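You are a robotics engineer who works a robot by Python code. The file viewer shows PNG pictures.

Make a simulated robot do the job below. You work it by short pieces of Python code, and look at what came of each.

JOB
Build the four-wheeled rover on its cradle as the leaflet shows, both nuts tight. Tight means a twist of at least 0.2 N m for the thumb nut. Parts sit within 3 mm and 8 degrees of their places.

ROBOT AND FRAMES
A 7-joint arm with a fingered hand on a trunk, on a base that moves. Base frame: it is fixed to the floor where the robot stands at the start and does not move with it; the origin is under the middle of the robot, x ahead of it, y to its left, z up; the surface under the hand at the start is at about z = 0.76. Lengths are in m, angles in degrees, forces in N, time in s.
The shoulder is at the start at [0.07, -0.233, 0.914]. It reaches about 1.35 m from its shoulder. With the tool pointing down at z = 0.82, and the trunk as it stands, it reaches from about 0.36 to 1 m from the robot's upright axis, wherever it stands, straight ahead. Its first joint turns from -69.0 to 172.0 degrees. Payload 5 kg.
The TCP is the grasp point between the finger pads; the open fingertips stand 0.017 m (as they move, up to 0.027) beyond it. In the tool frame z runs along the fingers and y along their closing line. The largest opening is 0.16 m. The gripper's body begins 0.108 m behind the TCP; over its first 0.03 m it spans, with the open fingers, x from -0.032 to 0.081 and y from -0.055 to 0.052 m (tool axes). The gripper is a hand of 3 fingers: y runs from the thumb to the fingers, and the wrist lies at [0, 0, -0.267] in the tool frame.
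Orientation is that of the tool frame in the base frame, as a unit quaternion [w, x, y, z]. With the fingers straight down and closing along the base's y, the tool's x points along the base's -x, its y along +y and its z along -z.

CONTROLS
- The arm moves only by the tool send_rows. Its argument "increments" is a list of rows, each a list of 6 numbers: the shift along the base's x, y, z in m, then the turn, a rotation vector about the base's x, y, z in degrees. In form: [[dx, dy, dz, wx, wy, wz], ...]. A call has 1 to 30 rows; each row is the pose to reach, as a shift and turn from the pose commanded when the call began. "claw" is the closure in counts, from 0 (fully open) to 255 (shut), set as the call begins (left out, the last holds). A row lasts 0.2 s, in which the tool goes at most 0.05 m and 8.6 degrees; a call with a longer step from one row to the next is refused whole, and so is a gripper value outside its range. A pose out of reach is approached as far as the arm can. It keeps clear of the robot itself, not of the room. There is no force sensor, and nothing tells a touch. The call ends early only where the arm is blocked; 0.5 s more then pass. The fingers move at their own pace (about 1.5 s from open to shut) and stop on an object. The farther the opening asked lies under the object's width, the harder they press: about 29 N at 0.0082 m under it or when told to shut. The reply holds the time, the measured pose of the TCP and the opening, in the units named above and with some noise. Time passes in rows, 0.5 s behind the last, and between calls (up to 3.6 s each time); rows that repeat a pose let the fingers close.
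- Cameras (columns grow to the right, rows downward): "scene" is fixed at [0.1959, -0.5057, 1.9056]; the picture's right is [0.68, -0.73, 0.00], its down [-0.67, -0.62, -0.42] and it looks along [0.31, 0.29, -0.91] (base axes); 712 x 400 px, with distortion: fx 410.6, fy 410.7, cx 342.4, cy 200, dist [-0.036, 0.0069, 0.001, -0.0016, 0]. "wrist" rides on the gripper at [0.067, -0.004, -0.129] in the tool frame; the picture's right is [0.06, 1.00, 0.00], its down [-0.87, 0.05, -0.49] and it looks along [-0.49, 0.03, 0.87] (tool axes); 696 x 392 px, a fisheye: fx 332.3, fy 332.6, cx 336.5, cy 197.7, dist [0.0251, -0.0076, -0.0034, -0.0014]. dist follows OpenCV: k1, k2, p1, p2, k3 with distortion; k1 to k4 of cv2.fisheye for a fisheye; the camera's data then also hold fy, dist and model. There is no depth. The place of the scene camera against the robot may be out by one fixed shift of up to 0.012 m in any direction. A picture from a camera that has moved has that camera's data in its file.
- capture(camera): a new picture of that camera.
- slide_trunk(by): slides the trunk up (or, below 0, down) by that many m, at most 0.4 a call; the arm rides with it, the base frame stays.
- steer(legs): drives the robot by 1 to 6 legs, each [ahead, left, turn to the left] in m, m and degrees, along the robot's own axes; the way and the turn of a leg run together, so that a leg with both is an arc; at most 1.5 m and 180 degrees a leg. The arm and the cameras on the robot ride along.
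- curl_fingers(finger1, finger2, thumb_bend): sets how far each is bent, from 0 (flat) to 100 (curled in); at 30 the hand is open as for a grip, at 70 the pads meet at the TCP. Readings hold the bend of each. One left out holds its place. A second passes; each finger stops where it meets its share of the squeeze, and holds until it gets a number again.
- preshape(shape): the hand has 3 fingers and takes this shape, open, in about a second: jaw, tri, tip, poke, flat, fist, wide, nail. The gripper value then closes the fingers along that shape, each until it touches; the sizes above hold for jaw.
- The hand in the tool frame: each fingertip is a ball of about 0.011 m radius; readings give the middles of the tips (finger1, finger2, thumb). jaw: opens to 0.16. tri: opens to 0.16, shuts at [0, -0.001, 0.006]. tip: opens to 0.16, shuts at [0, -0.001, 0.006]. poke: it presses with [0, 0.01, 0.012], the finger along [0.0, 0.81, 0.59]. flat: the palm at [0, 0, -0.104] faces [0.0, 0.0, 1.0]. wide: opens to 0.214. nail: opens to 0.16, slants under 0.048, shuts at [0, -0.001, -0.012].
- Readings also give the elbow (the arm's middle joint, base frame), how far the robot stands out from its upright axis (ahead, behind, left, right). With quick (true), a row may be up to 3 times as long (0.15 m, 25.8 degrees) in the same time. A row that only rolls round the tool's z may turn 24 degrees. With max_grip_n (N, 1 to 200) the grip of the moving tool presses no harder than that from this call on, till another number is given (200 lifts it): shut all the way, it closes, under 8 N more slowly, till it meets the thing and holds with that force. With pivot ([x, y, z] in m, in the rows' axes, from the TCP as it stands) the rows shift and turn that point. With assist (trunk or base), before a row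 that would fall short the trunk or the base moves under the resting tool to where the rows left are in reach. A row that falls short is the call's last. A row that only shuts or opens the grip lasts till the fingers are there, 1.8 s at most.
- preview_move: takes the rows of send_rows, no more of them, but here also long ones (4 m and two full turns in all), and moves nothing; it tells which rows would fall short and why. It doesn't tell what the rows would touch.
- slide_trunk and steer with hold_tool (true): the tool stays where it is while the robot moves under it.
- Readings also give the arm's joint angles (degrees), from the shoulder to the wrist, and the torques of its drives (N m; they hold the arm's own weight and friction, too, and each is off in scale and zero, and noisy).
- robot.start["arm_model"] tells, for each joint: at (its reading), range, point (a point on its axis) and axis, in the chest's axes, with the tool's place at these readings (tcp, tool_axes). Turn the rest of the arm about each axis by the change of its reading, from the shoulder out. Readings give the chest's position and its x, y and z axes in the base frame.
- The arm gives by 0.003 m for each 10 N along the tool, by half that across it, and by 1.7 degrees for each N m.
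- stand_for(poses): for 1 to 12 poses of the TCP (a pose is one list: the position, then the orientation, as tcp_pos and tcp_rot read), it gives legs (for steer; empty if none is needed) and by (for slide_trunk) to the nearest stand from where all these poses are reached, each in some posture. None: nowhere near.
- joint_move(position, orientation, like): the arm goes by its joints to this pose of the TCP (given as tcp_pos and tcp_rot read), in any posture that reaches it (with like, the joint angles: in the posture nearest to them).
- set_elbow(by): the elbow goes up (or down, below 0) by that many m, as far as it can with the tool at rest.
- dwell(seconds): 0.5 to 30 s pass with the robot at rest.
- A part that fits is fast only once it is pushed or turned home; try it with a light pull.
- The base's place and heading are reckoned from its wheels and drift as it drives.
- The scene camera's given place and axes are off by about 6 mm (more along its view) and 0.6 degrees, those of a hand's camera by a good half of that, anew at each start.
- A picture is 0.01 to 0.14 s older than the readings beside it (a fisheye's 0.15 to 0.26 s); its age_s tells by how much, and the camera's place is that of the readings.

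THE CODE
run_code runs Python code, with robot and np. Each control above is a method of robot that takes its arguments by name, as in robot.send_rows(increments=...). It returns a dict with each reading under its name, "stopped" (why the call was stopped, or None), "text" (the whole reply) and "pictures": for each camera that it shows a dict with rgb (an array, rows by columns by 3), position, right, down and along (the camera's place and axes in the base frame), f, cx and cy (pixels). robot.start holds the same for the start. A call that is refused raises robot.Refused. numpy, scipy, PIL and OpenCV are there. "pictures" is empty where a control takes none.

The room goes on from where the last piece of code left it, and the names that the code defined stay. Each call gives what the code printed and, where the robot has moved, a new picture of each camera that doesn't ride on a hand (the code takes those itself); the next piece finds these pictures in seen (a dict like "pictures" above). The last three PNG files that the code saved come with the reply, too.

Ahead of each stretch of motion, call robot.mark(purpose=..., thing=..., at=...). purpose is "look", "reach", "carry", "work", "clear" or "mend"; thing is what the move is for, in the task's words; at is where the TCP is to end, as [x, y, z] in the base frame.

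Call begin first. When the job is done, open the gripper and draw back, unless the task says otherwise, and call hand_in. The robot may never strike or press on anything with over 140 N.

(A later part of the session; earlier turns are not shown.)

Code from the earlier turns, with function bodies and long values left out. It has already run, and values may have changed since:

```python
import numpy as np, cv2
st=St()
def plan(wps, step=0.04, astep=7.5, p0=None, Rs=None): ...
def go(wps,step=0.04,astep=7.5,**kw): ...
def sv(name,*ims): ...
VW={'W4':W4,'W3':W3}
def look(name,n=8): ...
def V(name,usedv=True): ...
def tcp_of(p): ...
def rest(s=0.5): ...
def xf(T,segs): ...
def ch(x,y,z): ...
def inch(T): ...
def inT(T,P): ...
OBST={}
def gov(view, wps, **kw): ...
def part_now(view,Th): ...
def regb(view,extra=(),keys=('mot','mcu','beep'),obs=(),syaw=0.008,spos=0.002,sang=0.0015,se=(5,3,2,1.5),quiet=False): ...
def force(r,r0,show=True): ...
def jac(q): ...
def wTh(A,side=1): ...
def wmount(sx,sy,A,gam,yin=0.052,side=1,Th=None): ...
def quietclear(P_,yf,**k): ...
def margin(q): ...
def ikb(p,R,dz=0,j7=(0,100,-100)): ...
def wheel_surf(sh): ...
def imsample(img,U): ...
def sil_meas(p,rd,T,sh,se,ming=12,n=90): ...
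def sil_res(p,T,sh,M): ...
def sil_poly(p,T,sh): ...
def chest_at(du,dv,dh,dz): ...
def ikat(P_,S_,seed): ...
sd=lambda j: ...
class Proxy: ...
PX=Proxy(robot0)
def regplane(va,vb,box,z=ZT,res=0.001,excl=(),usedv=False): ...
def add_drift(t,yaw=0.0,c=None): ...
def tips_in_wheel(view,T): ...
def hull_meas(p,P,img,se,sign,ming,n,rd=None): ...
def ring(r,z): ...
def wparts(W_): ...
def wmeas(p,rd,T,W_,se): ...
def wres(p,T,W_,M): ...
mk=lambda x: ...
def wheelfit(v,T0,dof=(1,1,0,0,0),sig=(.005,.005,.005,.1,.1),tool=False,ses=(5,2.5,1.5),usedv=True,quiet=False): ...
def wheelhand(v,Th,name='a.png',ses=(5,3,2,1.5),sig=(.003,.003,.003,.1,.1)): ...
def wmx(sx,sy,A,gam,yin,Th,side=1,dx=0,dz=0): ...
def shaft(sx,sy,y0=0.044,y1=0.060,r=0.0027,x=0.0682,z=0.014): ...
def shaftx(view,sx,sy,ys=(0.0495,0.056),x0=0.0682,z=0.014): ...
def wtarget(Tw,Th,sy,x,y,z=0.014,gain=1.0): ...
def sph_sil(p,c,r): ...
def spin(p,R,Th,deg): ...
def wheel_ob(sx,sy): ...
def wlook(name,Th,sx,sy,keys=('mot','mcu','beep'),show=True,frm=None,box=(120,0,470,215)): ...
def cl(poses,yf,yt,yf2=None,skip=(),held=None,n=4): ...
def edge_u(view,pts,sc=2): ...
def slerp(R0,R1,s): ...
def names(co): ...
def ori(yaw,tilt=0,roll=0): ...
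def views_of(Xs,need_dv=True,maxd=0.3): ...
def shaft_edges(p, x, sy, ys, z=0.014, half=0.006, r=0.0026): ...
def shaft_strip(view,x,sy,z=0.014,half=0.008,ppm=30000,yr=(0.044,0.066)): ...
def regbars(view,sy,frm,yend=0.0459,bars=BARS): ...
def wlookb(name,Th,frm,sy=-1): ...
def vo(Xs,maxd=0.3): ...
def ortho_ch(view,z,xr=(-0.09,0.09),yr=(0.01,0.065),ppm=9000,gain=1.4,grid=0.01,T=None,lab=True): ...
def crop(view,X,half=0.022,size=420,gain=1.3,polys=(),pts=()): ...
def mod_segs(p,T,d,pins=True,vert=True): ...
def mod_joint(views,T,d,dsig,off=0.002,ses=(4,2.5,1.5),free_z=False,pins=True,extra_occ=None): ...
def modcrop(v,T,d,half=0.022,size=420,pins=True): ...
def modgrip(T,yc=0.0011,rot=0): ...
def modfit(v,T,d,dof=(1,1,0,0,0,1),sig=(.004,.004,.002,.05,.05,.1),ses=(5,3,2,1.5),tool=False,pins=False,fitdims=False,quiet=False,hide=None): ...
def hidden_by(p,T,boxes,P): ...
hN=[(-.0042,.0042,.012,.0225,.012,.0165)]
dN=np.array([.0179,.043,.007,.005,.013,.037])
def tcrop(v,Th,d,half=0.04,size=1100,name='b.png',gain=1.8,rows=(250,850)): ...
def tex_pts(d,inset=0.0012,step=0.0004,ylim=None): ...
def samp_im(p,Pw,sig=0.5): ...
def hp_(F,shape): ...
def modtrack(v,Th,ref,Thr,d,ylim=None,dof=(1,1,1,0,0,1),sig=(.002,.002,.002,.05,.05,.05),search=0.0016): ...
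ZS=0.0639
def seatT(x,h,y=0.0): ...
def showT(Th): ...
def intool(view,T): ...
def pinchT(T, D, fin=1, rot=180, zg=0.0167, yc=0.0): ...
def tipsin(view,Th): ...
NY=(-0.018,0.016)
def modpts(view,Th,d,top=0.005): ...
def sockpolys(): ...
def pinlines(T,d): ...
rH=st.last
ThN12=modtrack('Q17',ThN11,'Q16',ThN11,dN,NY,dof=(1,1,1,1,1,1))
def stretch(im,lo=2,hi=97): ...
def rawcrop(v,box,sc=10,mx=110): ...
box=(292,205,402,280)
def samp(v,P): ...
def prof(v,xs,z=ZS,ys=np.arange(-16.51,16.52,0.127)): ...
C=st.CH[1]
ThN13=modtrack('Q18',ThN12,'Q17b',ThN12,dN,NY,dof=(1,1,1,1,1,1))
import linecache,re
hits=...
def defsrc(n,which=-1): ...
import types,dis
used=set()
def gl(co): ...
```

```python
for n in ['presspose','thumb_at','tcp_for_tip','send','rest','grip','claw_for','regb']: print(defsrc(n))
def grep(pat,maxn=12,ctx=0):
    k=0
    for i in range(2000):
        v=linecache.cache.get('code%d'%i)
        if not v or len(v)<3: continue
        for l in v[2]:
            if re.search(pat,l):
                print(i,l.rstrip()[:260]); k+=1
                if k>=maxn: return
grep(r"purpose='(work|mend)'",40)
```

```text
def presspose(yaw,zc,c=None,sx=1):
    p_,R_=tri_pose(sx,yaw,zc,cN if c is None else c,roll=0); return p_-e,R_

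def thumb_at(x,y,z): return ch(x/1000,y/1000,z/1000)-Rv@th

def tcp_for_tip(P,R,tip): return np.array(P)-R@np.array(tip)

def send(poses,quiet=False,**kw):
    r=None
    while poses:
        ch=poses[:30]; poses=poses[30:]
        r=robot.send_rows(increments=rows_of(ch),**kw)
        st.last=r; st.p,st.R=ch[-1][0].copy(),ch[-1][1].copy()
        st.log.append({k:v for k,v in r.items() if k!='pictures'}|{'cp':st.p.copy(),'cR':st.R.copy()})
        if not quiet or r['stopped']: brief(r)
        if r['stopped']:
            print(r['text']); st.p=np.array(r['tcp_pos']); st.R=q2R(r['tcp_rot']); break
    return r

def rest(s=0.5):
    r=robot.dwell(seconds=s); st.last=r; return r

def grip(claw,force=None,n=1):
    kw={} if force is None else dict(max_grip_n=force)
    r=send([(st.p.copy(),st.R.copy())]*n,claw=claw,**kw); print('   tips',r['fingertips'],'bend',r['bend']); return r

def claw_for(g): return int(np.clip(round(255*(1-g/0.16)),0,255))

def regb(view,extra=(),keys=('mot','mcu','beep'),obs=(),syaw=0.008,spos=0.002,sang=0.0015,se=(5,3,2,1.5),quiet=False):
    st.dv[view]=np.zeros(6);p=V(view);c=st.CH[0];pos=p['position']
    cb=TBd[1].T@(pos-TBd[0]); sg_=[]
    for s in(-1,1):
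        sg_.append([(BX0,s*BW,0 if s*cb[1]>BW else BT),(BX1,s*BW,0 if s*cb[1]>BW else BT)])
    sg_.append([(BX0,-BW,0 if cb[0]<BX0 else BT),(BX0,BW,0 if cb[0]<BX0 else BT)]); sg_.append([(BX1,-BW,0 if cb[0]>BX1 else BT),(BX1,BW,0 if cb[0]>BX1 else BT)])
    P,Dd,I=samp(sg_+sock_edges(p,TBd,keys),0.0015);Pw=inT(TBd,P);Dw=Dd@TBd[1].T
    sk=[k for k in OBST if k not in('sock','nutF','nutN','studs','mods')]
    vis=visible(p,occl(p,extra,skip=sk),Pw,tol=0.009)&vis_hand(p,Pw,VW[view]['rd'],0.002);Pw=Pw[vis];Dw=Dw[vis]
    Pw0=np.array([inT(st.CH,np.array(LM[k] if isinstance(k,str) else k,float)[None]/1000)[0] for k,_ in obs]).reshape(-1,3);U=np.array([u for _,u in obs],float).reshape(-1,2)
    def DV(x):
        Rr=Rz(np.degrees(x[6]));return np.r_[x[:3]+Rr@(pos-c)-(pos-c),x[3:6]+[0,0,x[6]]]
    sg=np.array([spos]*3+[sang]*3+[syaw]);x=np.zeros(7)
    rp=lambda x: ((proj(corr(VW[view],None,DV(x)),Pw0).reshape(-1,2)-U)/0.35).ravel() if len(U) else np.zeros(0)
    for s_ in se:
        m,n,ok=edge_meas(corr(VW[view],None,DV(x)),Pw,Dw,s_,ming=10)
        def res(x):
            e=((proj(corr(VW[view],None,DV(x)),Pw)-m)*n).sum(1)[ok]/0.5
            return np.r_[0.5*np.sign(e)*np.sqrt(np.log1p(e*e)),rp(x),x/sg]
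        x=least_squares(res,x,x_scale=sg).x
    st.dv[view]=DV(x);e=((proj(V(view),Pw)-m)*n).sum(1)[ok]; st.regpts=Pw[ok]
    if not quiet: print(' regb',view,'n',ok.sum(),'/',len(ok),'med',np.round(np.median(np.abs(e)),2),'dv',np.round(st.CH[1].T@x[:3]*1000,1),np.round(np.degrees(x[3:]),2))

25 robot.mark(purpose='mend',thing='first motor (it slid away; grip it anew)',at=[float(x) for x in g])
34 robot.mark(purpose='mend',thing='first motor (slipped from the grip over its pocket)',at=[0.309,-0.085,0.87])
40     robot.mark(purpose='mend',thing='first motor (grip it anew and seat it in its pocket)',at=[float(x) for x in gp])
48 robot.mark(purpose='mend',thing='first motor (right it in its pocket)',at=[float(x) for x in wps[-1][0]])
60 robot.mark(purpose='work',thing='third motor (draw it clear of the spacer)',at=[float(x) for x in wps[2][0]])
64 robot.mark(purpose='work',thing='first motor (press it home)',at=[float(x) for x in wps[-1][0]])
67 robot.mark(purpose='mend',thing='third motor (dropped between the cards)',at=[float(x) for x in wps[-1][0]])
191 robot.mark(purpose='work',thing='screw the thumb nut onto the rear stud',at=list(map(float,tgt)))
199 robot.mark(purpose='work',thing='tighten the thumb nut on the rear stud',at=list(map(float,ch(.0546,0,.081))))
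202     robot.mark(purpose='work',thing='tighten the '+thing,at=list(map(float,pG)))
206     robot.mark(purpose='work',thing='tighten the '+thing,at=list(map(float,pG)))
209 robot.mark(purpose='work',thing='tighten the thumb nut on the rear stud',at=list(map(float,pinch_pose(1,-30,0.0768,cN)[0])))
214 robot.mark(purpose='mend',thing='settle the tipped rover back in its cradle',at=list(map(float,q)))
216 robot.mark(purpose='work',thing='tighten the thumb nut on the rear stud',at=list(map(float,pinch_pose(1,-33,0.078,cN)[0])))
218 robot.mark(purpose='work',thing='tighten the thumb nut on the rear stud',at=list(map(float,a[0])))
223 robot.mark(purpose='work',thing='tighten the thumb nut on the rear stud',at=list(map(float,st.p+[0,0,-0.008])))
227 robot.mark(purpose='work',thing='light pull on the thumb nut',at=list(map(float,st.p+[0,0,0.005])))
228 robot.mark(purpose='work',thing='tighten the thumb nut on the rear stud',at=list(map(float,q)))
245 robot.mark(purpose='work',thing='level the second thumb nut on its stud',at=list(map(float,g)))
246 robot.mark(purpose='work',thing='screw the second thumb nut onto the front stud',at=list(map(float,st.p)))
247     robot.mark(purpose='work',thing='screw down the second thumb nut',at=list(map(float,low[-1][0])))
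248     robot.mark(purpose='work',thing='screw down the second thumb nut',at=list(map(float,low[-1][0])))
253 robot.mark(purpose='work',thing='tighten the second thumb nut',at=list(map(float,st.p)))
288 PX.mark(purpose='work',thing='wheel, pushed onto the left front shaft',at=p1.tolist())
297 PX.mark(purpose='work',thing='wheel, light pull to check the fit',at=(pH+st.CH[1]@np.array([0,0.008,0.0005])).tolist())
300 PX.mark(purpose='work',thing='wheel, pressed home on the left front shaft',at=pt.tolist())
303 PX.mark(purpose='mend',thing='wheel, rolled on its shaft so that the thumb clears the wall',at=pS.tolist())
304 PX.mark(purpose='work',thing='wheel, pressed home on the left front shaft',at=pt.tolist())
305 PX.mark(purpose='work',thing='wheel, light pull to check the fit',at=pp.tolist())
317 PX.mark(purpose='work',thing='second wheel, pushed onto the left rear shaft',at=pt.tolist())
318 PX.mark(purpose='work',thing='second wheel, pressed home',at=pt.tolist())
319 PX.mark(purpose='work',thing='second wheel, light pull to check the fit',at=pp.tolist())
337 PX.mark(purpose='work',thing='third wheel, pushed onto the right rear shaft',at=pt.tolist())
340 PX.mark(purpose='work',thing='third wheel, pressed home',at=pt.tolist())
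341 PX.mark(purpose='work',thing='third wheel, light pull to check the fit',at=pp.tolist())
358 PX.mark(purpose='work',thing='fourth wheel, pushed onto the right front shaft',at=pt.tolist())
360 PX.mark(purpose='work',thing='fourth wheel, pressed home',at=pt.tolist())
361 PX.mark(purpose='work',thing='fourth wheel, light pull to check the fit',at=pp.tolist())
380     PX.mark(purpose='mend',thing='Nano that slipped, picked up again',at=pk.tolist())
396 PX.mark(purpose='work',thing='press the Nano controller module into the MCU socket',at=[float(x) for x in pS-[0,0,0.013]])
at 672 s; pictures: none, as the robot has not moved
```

```python
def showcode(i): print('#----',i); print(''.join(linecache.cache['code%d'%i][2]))
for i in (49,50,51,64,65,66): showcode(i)
print(defsrc('hand_caps'))
```

```text
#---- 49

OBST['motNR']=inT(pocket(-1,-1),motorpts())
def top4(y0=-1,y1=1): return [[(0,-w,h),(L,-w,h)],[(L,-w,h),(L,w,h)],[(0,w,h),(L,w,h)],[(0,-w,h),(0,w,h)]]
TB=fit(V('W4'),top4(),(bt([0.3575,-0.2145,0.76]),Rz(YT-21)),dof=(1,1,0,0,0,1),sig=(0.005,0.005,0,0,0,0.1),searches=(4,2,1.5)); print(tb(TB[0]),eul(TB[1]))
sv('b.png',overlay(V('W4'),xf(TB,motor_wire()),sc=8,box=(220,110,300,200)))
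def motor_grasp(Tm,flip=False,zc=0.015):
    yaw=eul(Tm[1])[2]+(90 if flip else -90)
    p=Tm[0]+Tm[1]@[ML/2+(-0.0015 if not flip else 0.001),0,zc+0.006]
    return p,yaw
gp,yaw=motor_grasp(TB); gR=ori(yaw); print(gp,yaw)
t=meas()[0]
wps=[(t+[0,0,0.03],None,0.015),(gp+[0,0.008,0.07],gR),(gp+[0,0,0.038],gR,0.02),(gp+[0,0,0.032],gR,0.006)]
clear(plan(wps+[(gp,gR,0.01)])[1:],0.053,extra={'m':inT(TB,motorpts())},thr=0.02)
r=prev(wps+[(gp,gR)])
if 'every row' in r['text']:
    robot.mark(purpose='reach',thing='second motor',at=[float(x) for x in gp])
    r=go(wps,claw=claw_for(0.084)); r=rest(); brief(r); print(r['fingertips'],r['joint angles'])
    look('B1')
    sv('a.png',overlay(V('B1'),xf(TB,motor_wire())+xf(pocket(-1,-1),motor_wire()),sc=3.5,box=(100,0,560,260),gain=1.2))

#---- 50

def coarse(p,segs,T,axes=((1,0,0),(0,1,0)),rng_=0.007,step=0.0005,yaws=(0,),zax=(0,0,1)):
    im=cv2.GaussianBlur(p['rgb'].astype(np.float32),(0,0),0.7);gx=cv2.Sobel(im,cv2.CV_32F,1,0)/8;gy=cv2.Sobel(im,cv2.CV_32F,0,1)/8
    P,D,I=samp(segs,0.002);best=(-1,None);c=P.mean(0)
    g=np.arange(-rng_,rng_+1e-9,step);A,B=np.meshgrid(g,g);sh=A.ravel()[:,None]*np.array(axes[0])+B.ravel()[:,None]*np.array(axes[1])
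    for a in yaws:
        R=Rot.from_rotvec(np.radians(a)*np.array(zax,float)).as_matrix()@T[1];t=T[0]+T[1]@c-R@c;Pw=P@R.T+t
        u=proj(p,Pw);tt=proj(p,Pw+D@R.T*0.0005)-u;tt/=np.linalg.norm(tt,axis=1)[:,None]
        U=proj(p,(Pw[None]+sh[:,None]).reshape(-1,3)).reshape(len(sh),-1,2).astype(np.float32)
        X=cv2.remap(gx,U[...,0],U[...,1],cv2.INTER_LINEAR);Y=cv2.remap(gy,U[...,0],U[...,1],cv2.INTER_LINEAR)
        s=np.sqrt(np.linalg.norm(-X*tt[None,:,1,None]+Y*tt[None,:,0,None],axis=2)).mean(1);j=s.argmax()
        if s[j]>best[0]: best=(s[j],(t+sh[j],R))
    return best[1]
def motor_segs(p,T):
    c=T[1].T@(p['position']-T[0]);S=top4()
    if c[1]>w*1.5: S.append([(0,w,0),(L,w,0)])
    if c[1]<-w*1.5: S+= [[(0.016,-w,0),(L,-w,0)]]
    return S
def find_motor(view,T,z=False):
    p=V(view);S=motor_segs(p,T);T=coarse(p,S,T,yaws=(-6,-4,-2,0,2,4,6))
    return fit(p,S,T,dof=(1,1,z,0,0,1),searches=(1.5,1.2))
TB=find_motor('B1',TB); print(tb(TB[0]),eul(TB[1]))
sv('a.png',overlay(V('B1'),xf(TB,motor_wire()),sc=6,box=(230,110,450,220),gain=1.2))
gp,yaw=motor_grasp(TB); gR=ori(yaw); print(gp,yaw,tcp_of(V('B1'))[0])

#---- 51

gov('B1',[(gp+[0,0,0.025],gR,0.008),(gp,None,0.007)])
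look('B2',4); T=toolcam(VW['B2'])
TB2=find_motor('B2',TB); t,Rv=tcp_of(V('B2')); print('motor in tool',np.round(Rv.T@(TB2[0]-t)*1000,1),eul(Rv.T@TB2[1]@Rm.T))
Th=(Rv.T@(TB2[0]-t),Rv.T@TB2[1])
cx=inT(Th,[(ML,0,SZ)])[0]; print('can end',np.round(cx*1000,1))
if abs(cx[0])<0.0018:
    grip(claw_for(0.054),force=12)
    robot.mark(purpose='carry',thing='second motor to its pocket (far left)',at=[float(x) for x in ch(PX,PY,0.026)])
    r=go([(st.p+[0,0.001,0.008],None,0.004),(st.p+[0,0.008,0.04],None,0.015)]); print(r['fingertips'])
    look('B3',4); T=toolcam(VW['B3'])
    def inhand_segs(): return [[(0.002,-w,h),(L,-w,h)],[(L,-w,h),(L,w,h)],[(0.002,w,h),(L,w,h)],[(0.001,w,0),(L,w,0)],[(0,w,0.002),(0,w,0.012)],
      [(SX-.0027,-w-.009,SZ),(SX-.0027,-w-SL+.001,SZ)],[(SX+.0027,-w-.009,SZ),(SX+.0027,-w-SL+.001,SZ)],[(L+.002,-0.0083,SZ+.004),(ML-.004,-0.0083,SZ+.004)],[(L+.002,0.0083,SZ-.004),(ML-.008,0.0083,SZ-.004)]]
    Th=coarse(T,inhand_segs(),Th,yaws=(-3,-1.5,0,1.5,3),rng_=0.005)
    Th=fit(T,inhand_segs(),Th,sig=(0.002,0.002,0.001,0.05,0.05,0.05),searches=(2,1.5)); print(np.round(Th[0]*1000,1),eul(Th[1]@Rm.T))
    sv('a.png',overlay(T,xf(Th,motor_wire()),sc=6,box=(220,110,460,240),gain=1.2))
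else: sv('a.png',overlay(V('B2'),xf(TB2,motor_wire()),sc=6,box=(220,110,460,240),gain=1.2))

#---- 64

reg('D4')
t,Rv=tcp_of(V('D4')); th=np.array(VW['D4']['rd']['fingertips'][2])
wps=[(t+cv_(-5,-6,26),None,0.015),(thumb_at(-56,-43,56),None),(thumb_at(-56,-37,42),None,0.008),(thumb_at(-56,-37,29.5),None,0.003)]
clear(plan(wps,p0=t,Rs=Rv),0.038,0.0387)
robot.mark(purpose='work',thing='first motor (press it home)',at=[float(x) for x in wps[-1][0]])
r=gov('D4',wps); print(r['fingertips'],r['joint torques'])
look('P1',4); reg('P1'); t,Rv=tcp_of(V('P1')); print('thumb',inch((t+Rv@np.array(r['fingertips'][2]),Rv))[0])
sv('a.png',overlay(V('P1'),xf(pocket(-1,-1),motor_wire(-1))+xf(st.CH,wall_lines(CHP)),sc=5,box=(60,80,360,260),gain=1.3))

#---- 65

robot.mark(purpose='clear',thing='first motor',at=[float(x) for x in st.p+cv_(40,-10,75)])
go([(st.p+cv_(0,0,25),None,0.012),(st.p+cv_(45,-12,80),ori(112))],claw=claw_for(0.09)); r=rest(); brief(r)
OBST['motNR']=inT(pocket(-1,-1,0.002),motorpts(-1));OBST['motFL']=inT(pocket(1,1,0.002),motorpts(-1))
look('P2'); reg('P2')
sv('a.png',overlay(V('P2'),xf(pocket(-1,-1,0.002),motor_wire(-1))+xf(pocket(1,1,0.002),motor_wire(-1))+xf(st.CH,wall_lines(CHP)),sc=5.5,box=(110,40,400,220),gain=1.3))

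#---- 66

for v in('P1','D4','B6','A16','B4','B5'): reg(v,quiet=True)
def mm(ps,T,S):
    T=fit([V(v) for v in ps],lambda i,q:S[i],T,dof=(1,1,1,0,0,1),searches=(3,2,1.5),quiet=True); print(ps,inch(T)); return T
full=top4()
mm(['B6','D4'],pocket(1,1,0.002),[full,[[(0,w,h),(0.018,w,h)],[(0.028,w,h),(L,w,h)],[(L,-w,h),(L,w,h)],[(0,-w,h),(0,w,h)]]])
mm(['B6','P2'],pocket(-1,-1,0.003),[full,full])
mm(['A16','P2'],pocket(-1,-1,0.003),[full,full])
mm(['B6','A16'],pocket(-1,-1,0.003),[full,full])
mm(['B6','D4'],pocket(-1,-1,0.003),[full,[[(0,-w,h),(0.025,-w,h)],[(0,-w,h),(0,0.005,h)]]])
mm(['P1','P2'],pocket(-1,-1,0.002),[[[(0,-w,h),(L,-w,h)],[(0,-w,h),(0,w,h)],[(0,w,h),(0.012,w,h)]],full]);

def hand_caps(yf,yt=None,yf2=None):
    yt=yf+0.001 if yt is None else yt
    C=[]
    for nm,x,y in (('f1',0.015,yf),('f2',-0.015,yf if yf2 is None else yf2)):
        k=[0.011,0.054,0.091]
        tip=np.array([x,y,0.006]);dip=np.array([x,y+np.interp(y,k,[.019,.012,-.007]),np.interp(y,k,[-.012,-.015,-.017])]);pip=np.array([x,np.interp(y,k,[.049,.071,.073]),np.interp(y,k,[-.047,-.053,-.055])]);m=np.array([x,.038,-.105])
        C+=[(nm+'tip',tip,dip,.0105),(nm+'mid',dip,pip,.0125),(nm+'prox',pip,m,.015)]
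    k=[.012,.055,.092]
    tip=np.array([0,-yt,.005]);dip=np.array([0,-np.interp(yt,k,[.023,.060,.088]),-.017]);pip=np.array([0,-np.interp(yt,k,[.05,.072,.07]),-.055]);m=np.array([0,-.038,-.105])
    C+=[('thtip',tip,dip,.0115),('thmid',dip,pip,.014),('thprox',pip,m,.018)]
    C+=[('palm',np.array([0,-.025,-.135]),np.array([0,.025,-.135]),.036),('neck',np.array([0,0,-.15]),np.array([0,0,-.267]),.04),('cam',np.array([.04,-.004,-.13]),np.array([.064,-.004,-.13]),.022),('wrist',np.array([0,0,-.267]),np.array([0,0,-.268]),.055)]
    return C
at 672 s; pictures: none, as the robot has not moved
```

```python
r=PX.curl_fingers(finger1=57,thumb_bend=54); st.last=r; print(r['fingertips'],r['bend'])
rest(); look('Q19',n=16); force(st.last,rH)
ThN14=modtrack('Q19',ThN13,'Q18',ThN13,dN,NY,dof=(1,1,1,1,1,1)); tipsin('Q19',ThN14)
regb('Q19',[modpts('Q19',ThN14,dN)],keys=('mot','mcu','beep'),x0=st.rx['Q18'])
T=part_now('Q19',ThN14)
prof('Q19',np.arange(-16,-7.9,0.5))
box=(285,200,410,285)
sv('a.png',np.vstack([rawcrop('Q18',box,sc=9,mx=100),rawcrop('Q19',box,sc=9,mx=100)]))
```

```text
[[0.0146, 0.0379, 0.0078], [-0.0149, 0.0662, 0.007], [-0.0001, -0.0436, 0.0048]] [56.0, 42.0, 54.0]
  F(chassis axes) [ 0.1 -0.  -0.5] resid [-0.09  0.05  0.02  0.15 -0.   -0.03  0.04]
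 track Q19 cost 56.6 d [  0.08   0.39   0.7  -13.41 -20.31 -26.45] sd [ 0.42  0.1   0.99 34.66 30.8  14.88]
  in tool [ 8.9  1.5 15.9] yaw 164.5 up [-0.8  1.2]
  tips in part [[-4.0, -36.5, 8.7], [-40.0, -55.9, 10.6], [3.6, 46.0, 10.2]]
 regb Q19 n 321 / 383 med 0.21 dv [-1.5 -0.9 -2. ] [ 0.08 -0.24 -0.   -0.14]
 part in chassis (array([-19. ,   0.4,  65.2]), array([ 0.43, -1.03, -1.73]))
Q19 -16.0 [39. 44. 41.] amp 0.96 per 2.48 y0 -0.11
Q19 -15.5 [33. 38. 37.] amp 0.72 per 2.72 y0 -0.98
Q19 -15.0 [23. 29. 30.] amp 0.48 per 2.72 y0 -0.94
Q19 -14.5 [14. 20. 24.] amp 0.21 per 2.58 y0 0.48
Q19 -14.0 [ 9. 16. 21.] amp 0.55 per 2.65 y0 0.25
Q19 -13.5 [ 8. 15. 20.] amp 1.39 per 2.63 y0 0.22
Q19 -13.0 [ 9. 14. 19.] amp 2.58 per 2.61 y0 0.15
Q19 -12.5 [ 9. 13. 17.] amp 2.94 per 2.6 y0 0.1
Q19 -12.0 [ 9. 12. 14.] amp 2.26 per 2.62 y0 -0.01
Q19 -11.5 [7. 9. 9.] amp 1.64 per 2.63 y0 -0.07
Q19 -11.0 [5. 6. 6.] amp 0.71 per 2.62 y0 0.01
Q19 -10.5 [5. 5. 5.] amp 0.23 per 2.63 y0 0.05
Q19 -10.0 [5. 6. 6.] amp 0.22 per 2.72 y0 -0.49
Q19 -9.5 [ 4.  7. 10.] amp 0.27 per 2.72 y0 -0.48
Q19 -9.0 [ 5. 10. 17.] amp 0.1 per 2.67 y0 -0.7
Q19 -8.5 [ 7. 14. 26.] amp 0.12 per 2.6 y0 0.45
Q19 -8.0 [ 8. 16. 30.] amp 0.15 per 2.54 y0 0.55
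at 674 s; pictures: scene, a.png
```

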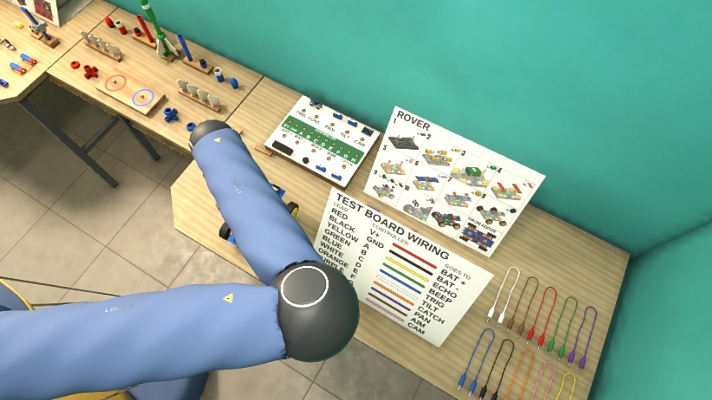

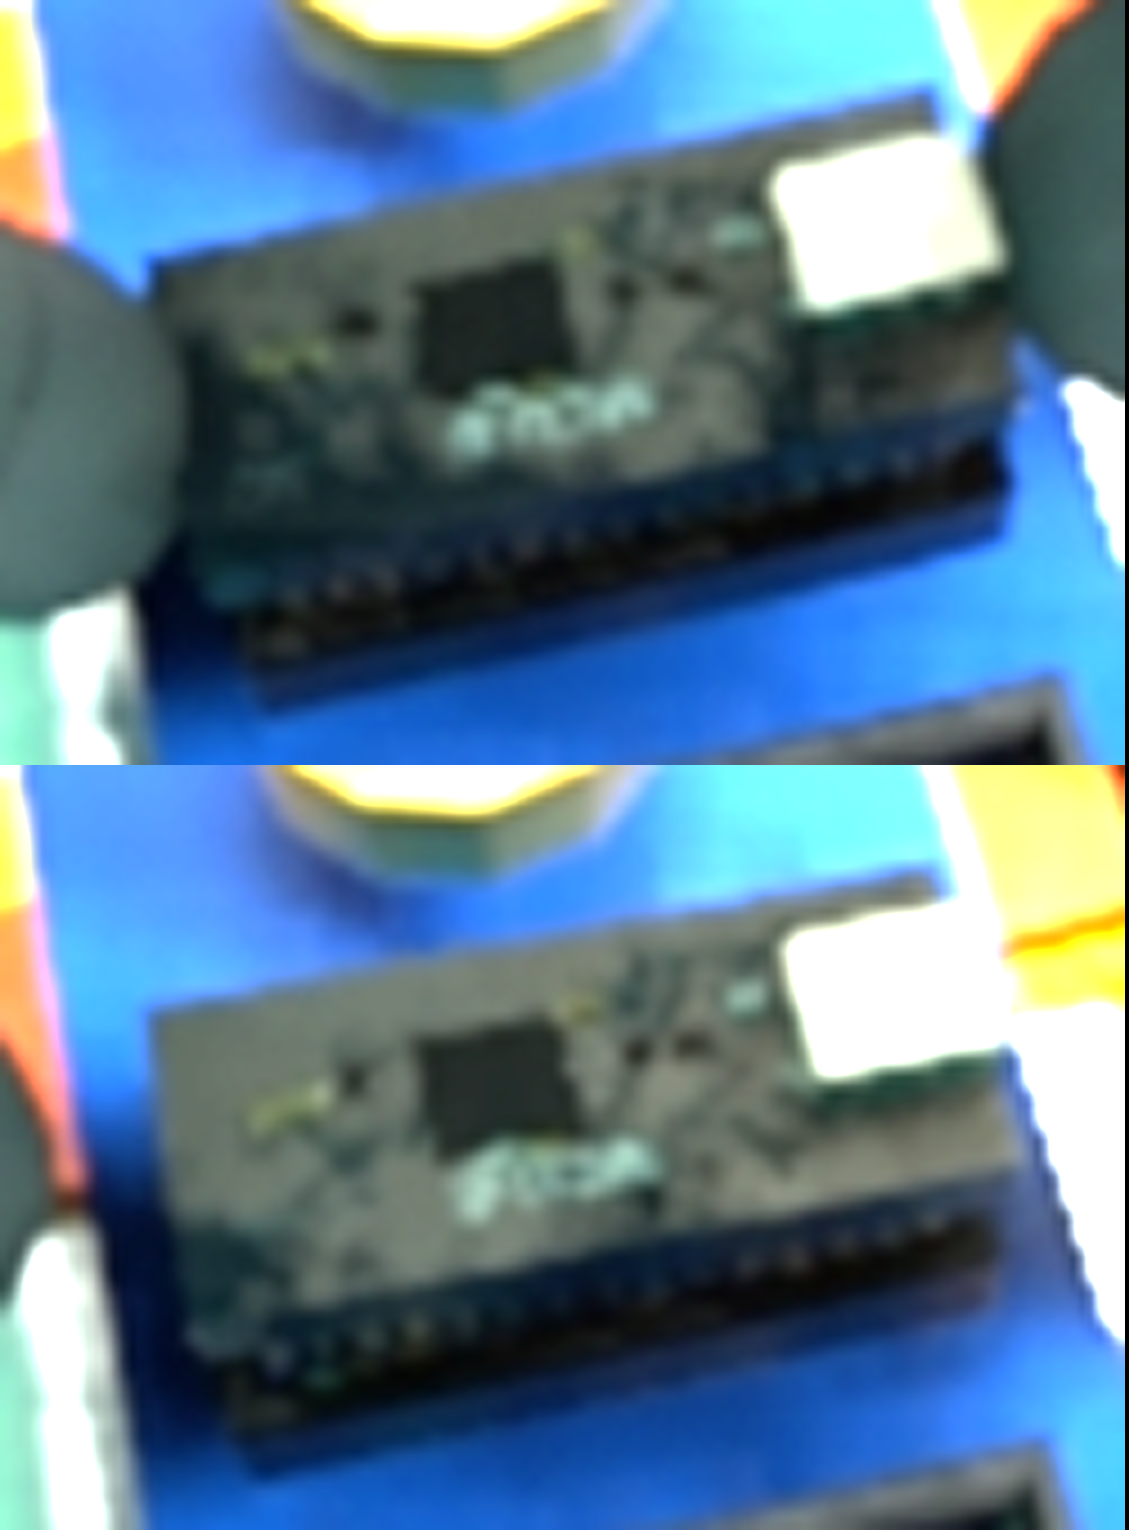

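```python
print(defsrc('modfit')); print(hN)
T=part_now('Q19',ThN14)
TN=modfit('Q19',T,dN,dof=(1,1,1,0,0,1),hide=hN,ses=(3,2,1.5)); print(inch(TN))
sv('a.png',crop('Q19',ch(-0.018,0,ZS+0.005),0.034,1100,gain=2.2,polys=sockpolys()+xf(TN,[np.array(s) for s in mod_segs(V('Q19'),TN,dN)]),pts=st.mp[::2]))
```

```text
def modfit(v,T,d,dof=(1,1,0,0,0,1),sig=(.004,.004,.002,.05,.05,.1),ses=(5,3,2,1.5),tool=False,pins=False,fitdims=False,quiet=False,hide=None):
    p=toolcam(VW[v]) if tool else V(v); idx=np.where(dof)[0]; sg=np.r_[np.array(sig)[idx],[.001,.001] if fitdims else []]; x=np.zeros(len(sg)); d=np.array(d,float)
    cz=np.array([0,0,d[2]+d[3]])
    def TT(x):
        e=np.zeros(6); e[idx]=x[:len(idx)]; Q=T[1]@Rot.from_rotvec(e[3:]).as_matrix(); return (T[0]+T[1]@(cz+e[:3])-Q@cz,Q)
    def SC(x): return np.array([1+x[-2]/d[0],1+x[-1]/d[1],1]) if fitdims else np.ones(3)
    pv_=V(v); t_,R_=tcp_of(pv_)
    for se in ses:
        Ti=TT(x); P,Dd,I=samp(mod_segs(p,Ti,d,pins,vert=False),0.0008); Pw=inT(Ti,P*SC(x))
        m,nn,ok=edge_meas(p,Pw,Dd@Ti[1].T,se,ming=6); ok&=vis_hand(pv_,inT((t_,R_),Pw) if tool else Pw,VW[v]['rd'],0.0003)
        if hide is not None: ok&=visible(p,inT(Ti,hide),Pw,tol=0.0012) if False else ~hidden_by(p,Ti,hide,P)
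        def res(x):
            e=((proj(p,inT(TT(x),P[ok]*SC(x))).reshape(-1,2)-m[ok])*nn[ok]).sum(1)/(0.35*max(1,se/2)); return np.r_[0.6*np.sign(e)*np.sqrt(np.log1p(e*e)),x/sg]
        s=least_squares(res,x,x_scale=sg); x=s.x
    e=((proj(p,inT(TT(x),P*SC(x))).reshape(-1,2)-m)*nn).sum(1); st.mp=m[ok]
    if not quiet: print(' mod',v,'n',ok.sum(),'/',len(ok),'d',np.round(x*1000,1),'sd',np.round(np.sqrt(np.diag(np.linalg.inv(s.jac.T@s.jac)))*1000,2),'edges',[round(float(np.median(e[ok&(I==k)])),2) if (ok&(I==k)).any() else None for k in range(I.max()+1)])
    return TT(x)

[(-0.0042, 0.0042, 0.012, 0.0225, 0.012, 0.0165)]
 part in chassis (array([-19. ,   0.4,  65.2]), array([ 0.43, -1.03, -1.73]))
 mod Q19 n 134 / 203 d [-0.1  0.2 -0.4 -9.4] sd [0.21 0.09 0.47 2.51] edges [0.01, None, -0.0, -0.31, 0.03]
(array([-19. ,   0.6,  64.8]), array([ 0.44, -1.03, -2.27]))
at 674 s; pictures: a.png
```

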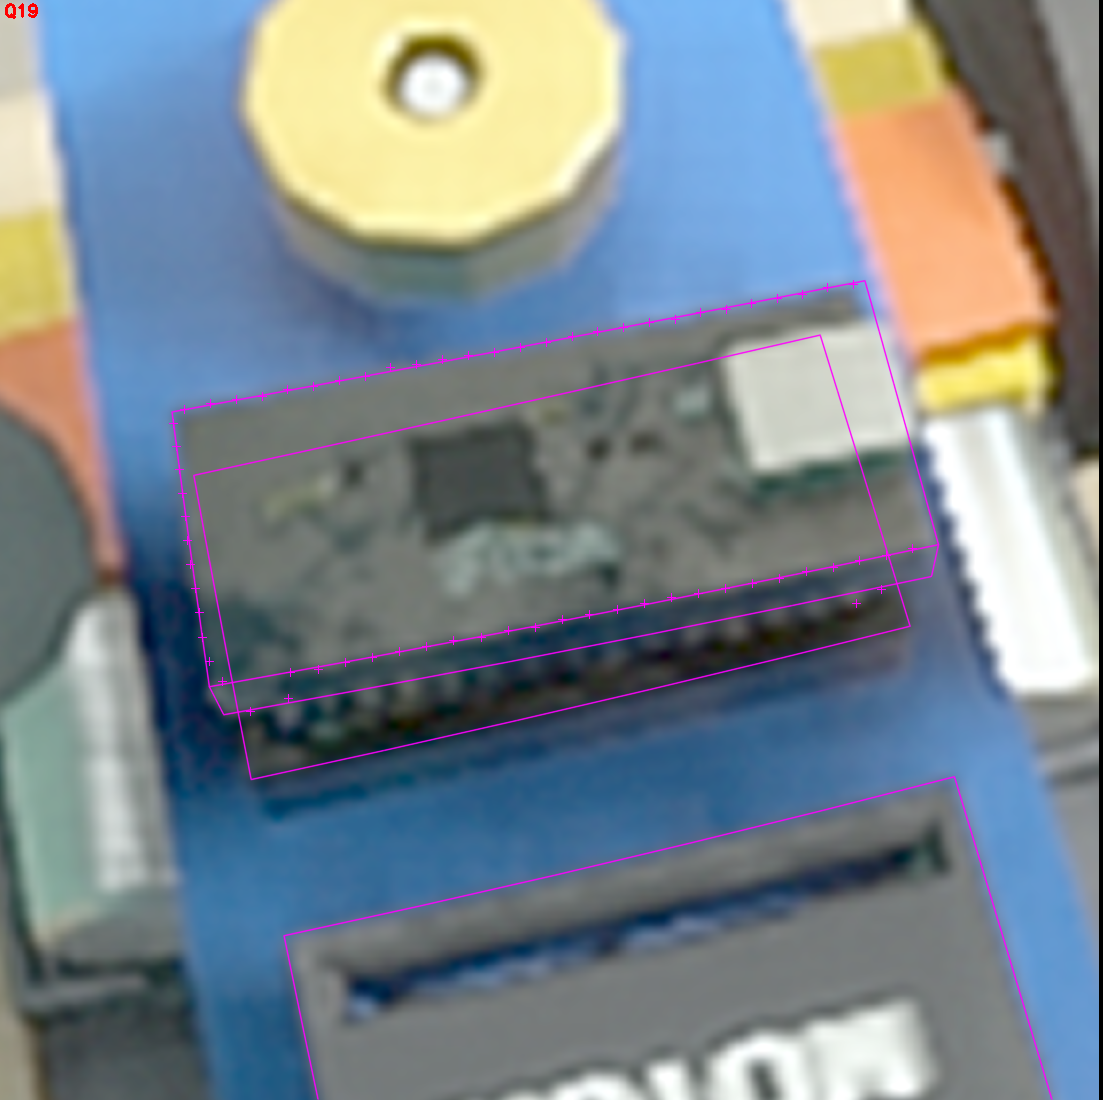

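```python
tN,RN=tcp_of(V('Q19')); thN=np.array(VW['Q19']['rd']['fingertips'][2])
def tipat(x,y,z,R_,tip_): return ch(x/1000,y/1000,z/1000)-R_@np.array(tip_)
print(inch((tN+RN@thN,RN)))
wps=[(tipat(-15.5,44,91,RN,thN),None,0.016),(tipat(-17.5,24,96,RN,thN),None,0.025),(tipat(-19.9,0,92,RN,thN),None,0.025)]
OBST['nano']=inT(TN,np.array([[a*.009,b*.0215,z] for a in(-1,1) for b in(-1,1) for z in(0,.012)]+[[a*.0042,y,.0165] for a in(-1,1) for y in(.012,.0225)]))
print(cl(plan(wps,step=0.004,p0=tN,Rs=RN) if False else plan([(w_[0],None,0.003) for w_ in wps],p0=tN,Rs=RN),0.0379,0.0436,yf2=0.066,n=5))
```

```text
(array([-14.2,  46.2,  75.8]), array([ 1.7947e+02, -9.0000e-02, -1.7200e+01]))
[('nano', 1.4, 'thtip'), ('sock', 9.8, 'f1tip'), ('pcb', 13.3, 'f1tip'), ('nutN', 18.4, 'thtip'), ('wFR', 25.5, 'f2tip')]
at 674 s; pictures: none, as the robot has not moved
```

```python
wps=[(tipat(-15.5,45,91,RN,thN),None,0.016),(tipat(-17.5,24,99,RN,thN),None,0.025),(tipat(-19.5,2,95,RN,thN),None,0.025),(tipat(-19.9,0,91,RN,thN),None,0.025)]
PX.mark(purpose='work',thing='press the Nano controller module home with the thumb',at=[float(x) for x in tipat(-19.9,0,78,RN,thN)])
r=gov('Q19',wps); rest(); look('Q20',n=16); rP=st.last
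regb('Q20',[OBST['nano']],keys=('mot','mcu','beep'),x0=st.rx['Q19'])
def tipch(v,i=2):
    t,Rv_=tcp_of(V(v)); X=inch((t+Rv_@np.array(VW[v]['rd']['fingertips'][i]),Rv_))[0]; print('  tip',i,'in chassis',X,VW[v]['rd']['fingertips'][i]); return X
tipch('Q20')
sv('a.png',crop('Q20',ch(-0.018,0,ZS+0.005),0.034,1100,gain=2.2,polys=sockpolys()+xf(TN,[np.array(s) for s in mod_segs(V('Q20'),TN,dN)])))
sv('b.png',crop('Q20',ch(-0.018,0,ZS+0.005),0.034,1100,gain=2.5))
```

```text
t 674.7 tcp [0.3319, -0.0858, 0.8994] err mm [ 3.3 -2.3 -0.8] deg [ 0.1  0.4 -0.1] gap 0.0687 stopped None
 regb Q20 n 300 / 349 med 0.25 dv [-1.3 -0.1 -1.8] [ 0.1  -0.26 -0.   -0.07]
  tip 2 in chassis [-21.1  -1.4  90.6] [-0.0001, -0.0436, 0.0048]
at 675 s; pictures: scene, a.png, b.png
```

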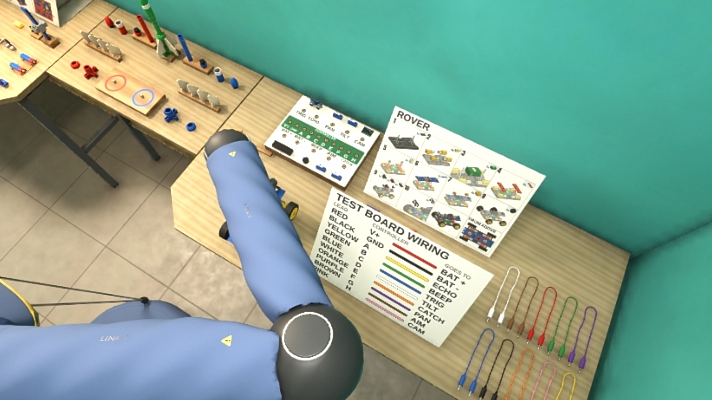

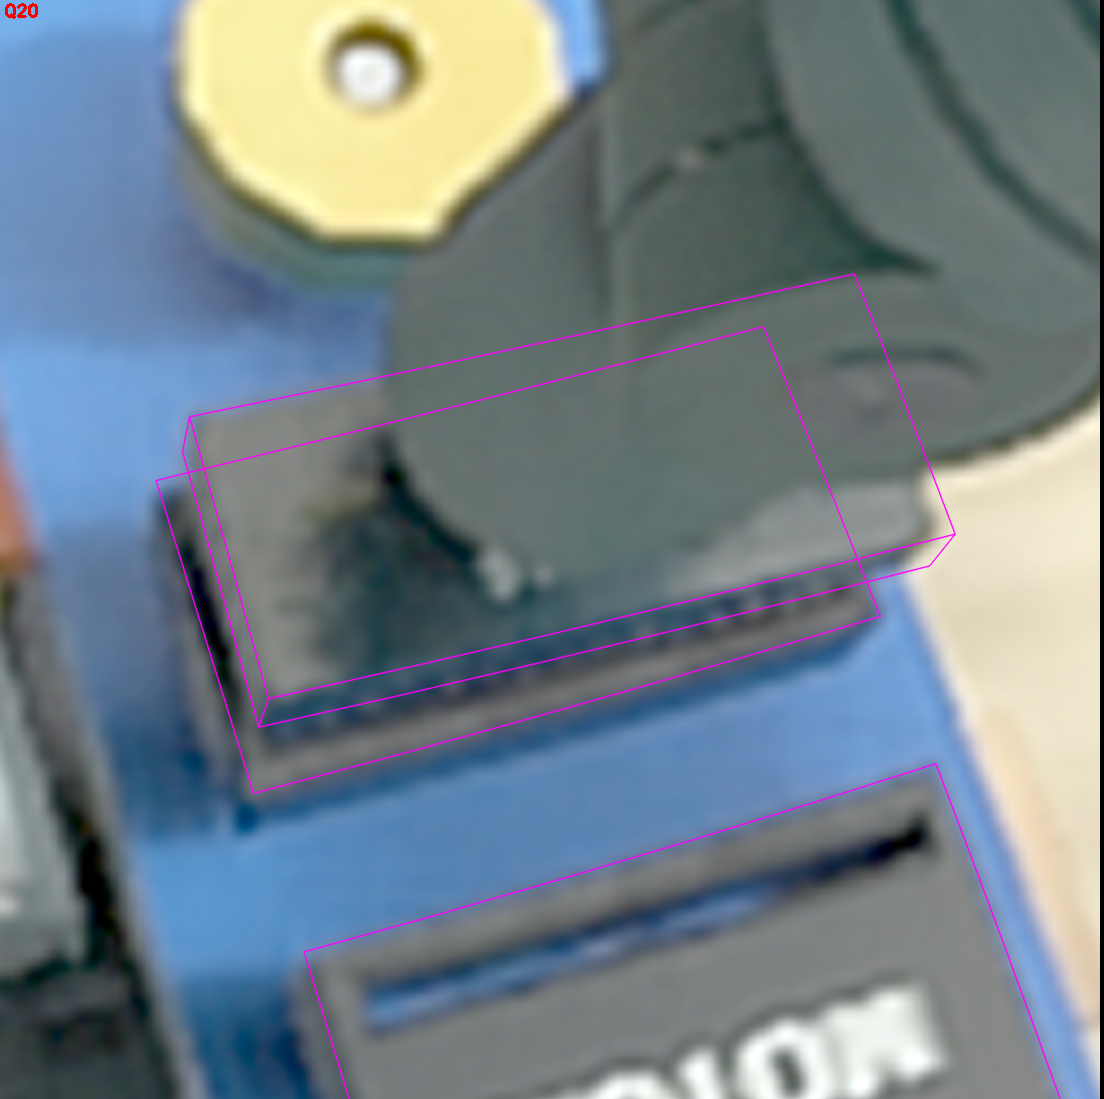

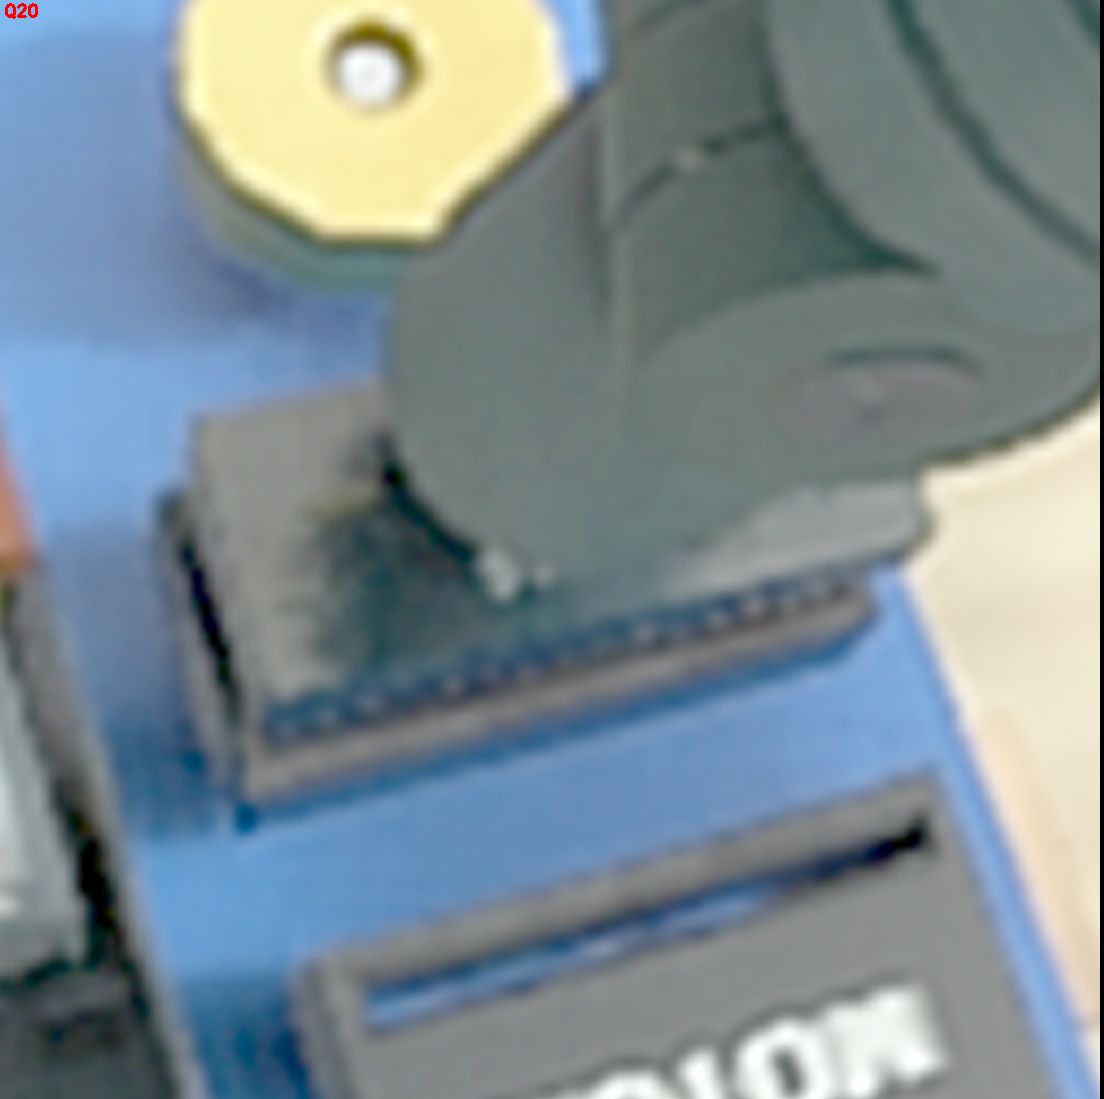

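```python
r=go([(st.p+st.CH[1]@[0.0005,0.0005,-0.008],None,0.002)]); rest(); look('Q21',n=12); force(st.last,rP)
regb('Q21',[OBST['nano']],keys=('mot','mcu','beep'),x0=st.rx['Q20']); tipch('Q21')
sv('a.png',np.vstack([crop(v,ch(-0.018,0,ZS+0.005),0.034,1000,gain=2.5)[250:800] for v in('Q20','Q21')]))
```

```text
t 676.6 tcp [0.3324, -0.0837, 0.8948] err mm [ 3.4 -0.8  2.6] deg [ 0.5 -0.1  0. ] gap 0.0687 stopped None
  F(chassis axes) [ 0.7 -0.8 -6.3] resid [ 0.35  1.11 -0.17  0.2   0.06 -0.02 -0.01]
 regb Q21 n 298 / 352 med 0.28 dv [-1.2 -1.  -3.5] [ 0.1  -0.27 -0.   -0.04]
  tip 2 in chassis [-19.8   0.9  85.9] [-0.0001, -0.0436, 0.0048]
at 677 s; pictures: scene, a.png
```

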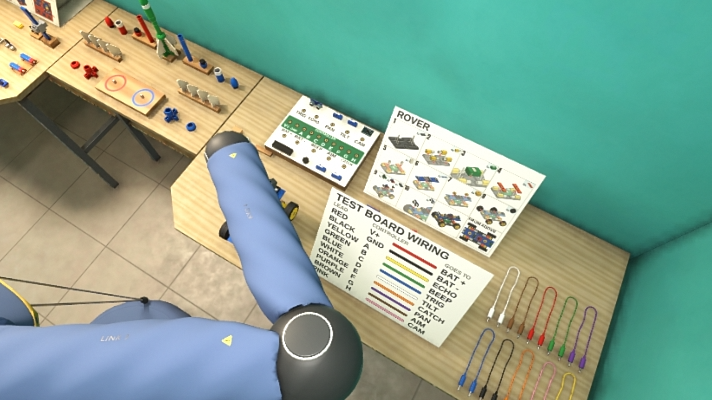

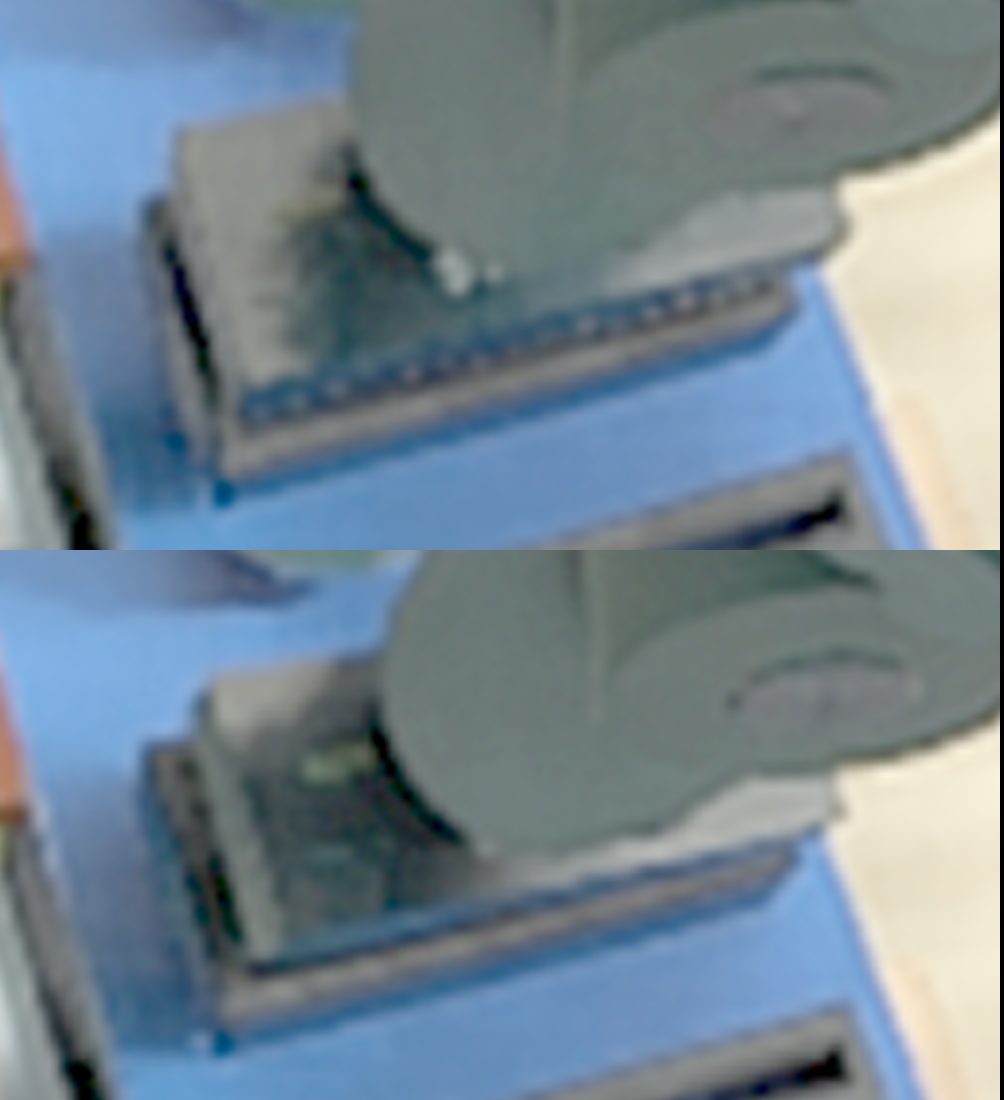

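```python
TN2=modfit('Q21',TN,dN,dof=(1,1,1,1,1,1),sig=(.002,.002,.002,.1,.1,.05),hide=hN,ses=(4,3,2,1.5)); print(inch(TN2))
a=crop('Q21',ch(-0.018,0,ZS+0.005),0.03,1300,gain=2.5,polys=sockpolys()+xf(TN2,[np.array(s) for s in mod_segs(V('Q21'),TN2,dN)]),pts=st.mp[::2])[300:1050]
b=crop('Q21',ch(-0.018,0,ZS+0.005),0.03,1300,gain=2.5)[300:1050]
sv('a.png',np.vstack([a,b]))
print(defsrc('crop')); print(defsrc('mod_segs'))
```

```text
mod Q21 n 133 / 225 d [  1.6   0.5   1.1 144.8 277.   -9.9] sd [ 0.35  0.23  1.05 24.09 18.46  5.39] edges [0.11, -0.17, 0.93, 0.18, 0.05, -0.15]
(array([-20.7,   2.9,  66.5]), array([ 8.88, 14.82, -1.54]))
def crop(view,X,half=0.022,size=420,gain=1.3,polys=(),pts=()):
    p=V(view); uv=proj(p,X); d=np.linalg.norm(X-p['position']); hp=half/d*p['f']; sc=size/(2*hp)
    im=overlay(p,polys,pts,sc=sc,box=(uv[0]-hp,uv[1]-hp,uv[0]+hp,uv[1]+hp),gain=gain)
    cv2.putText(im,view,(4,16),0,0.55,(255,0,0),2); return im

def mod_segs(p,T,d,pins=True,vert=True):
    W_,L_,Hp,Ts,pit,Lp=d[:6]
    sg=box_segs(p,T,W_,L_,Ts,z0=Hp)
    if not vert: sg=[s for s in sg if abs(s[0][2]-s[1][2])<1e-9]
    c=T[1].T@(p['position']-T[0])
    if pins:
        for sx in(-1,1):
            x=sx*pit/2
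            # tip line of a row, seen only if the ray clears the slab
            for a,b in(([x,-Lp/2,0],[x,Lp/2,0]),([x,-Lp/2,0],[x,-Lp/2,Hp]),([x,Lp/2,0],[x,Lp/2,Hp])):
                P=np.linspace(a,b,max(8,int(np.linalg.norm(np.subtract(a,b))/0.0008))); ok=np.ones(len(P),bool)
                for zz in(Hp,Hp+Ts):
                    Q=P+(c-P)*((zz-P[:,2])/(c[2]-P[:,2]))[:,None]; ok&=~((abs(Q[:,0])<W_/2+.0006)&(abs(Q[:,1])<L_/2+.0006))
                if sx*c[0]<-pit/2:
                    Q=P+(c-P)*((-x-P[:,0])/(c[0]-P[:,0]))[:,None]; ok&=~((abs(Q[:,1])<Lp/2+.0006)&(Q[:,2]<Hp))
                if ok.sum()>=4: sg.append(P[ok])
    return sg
at 677 s; pictures: a.png
```

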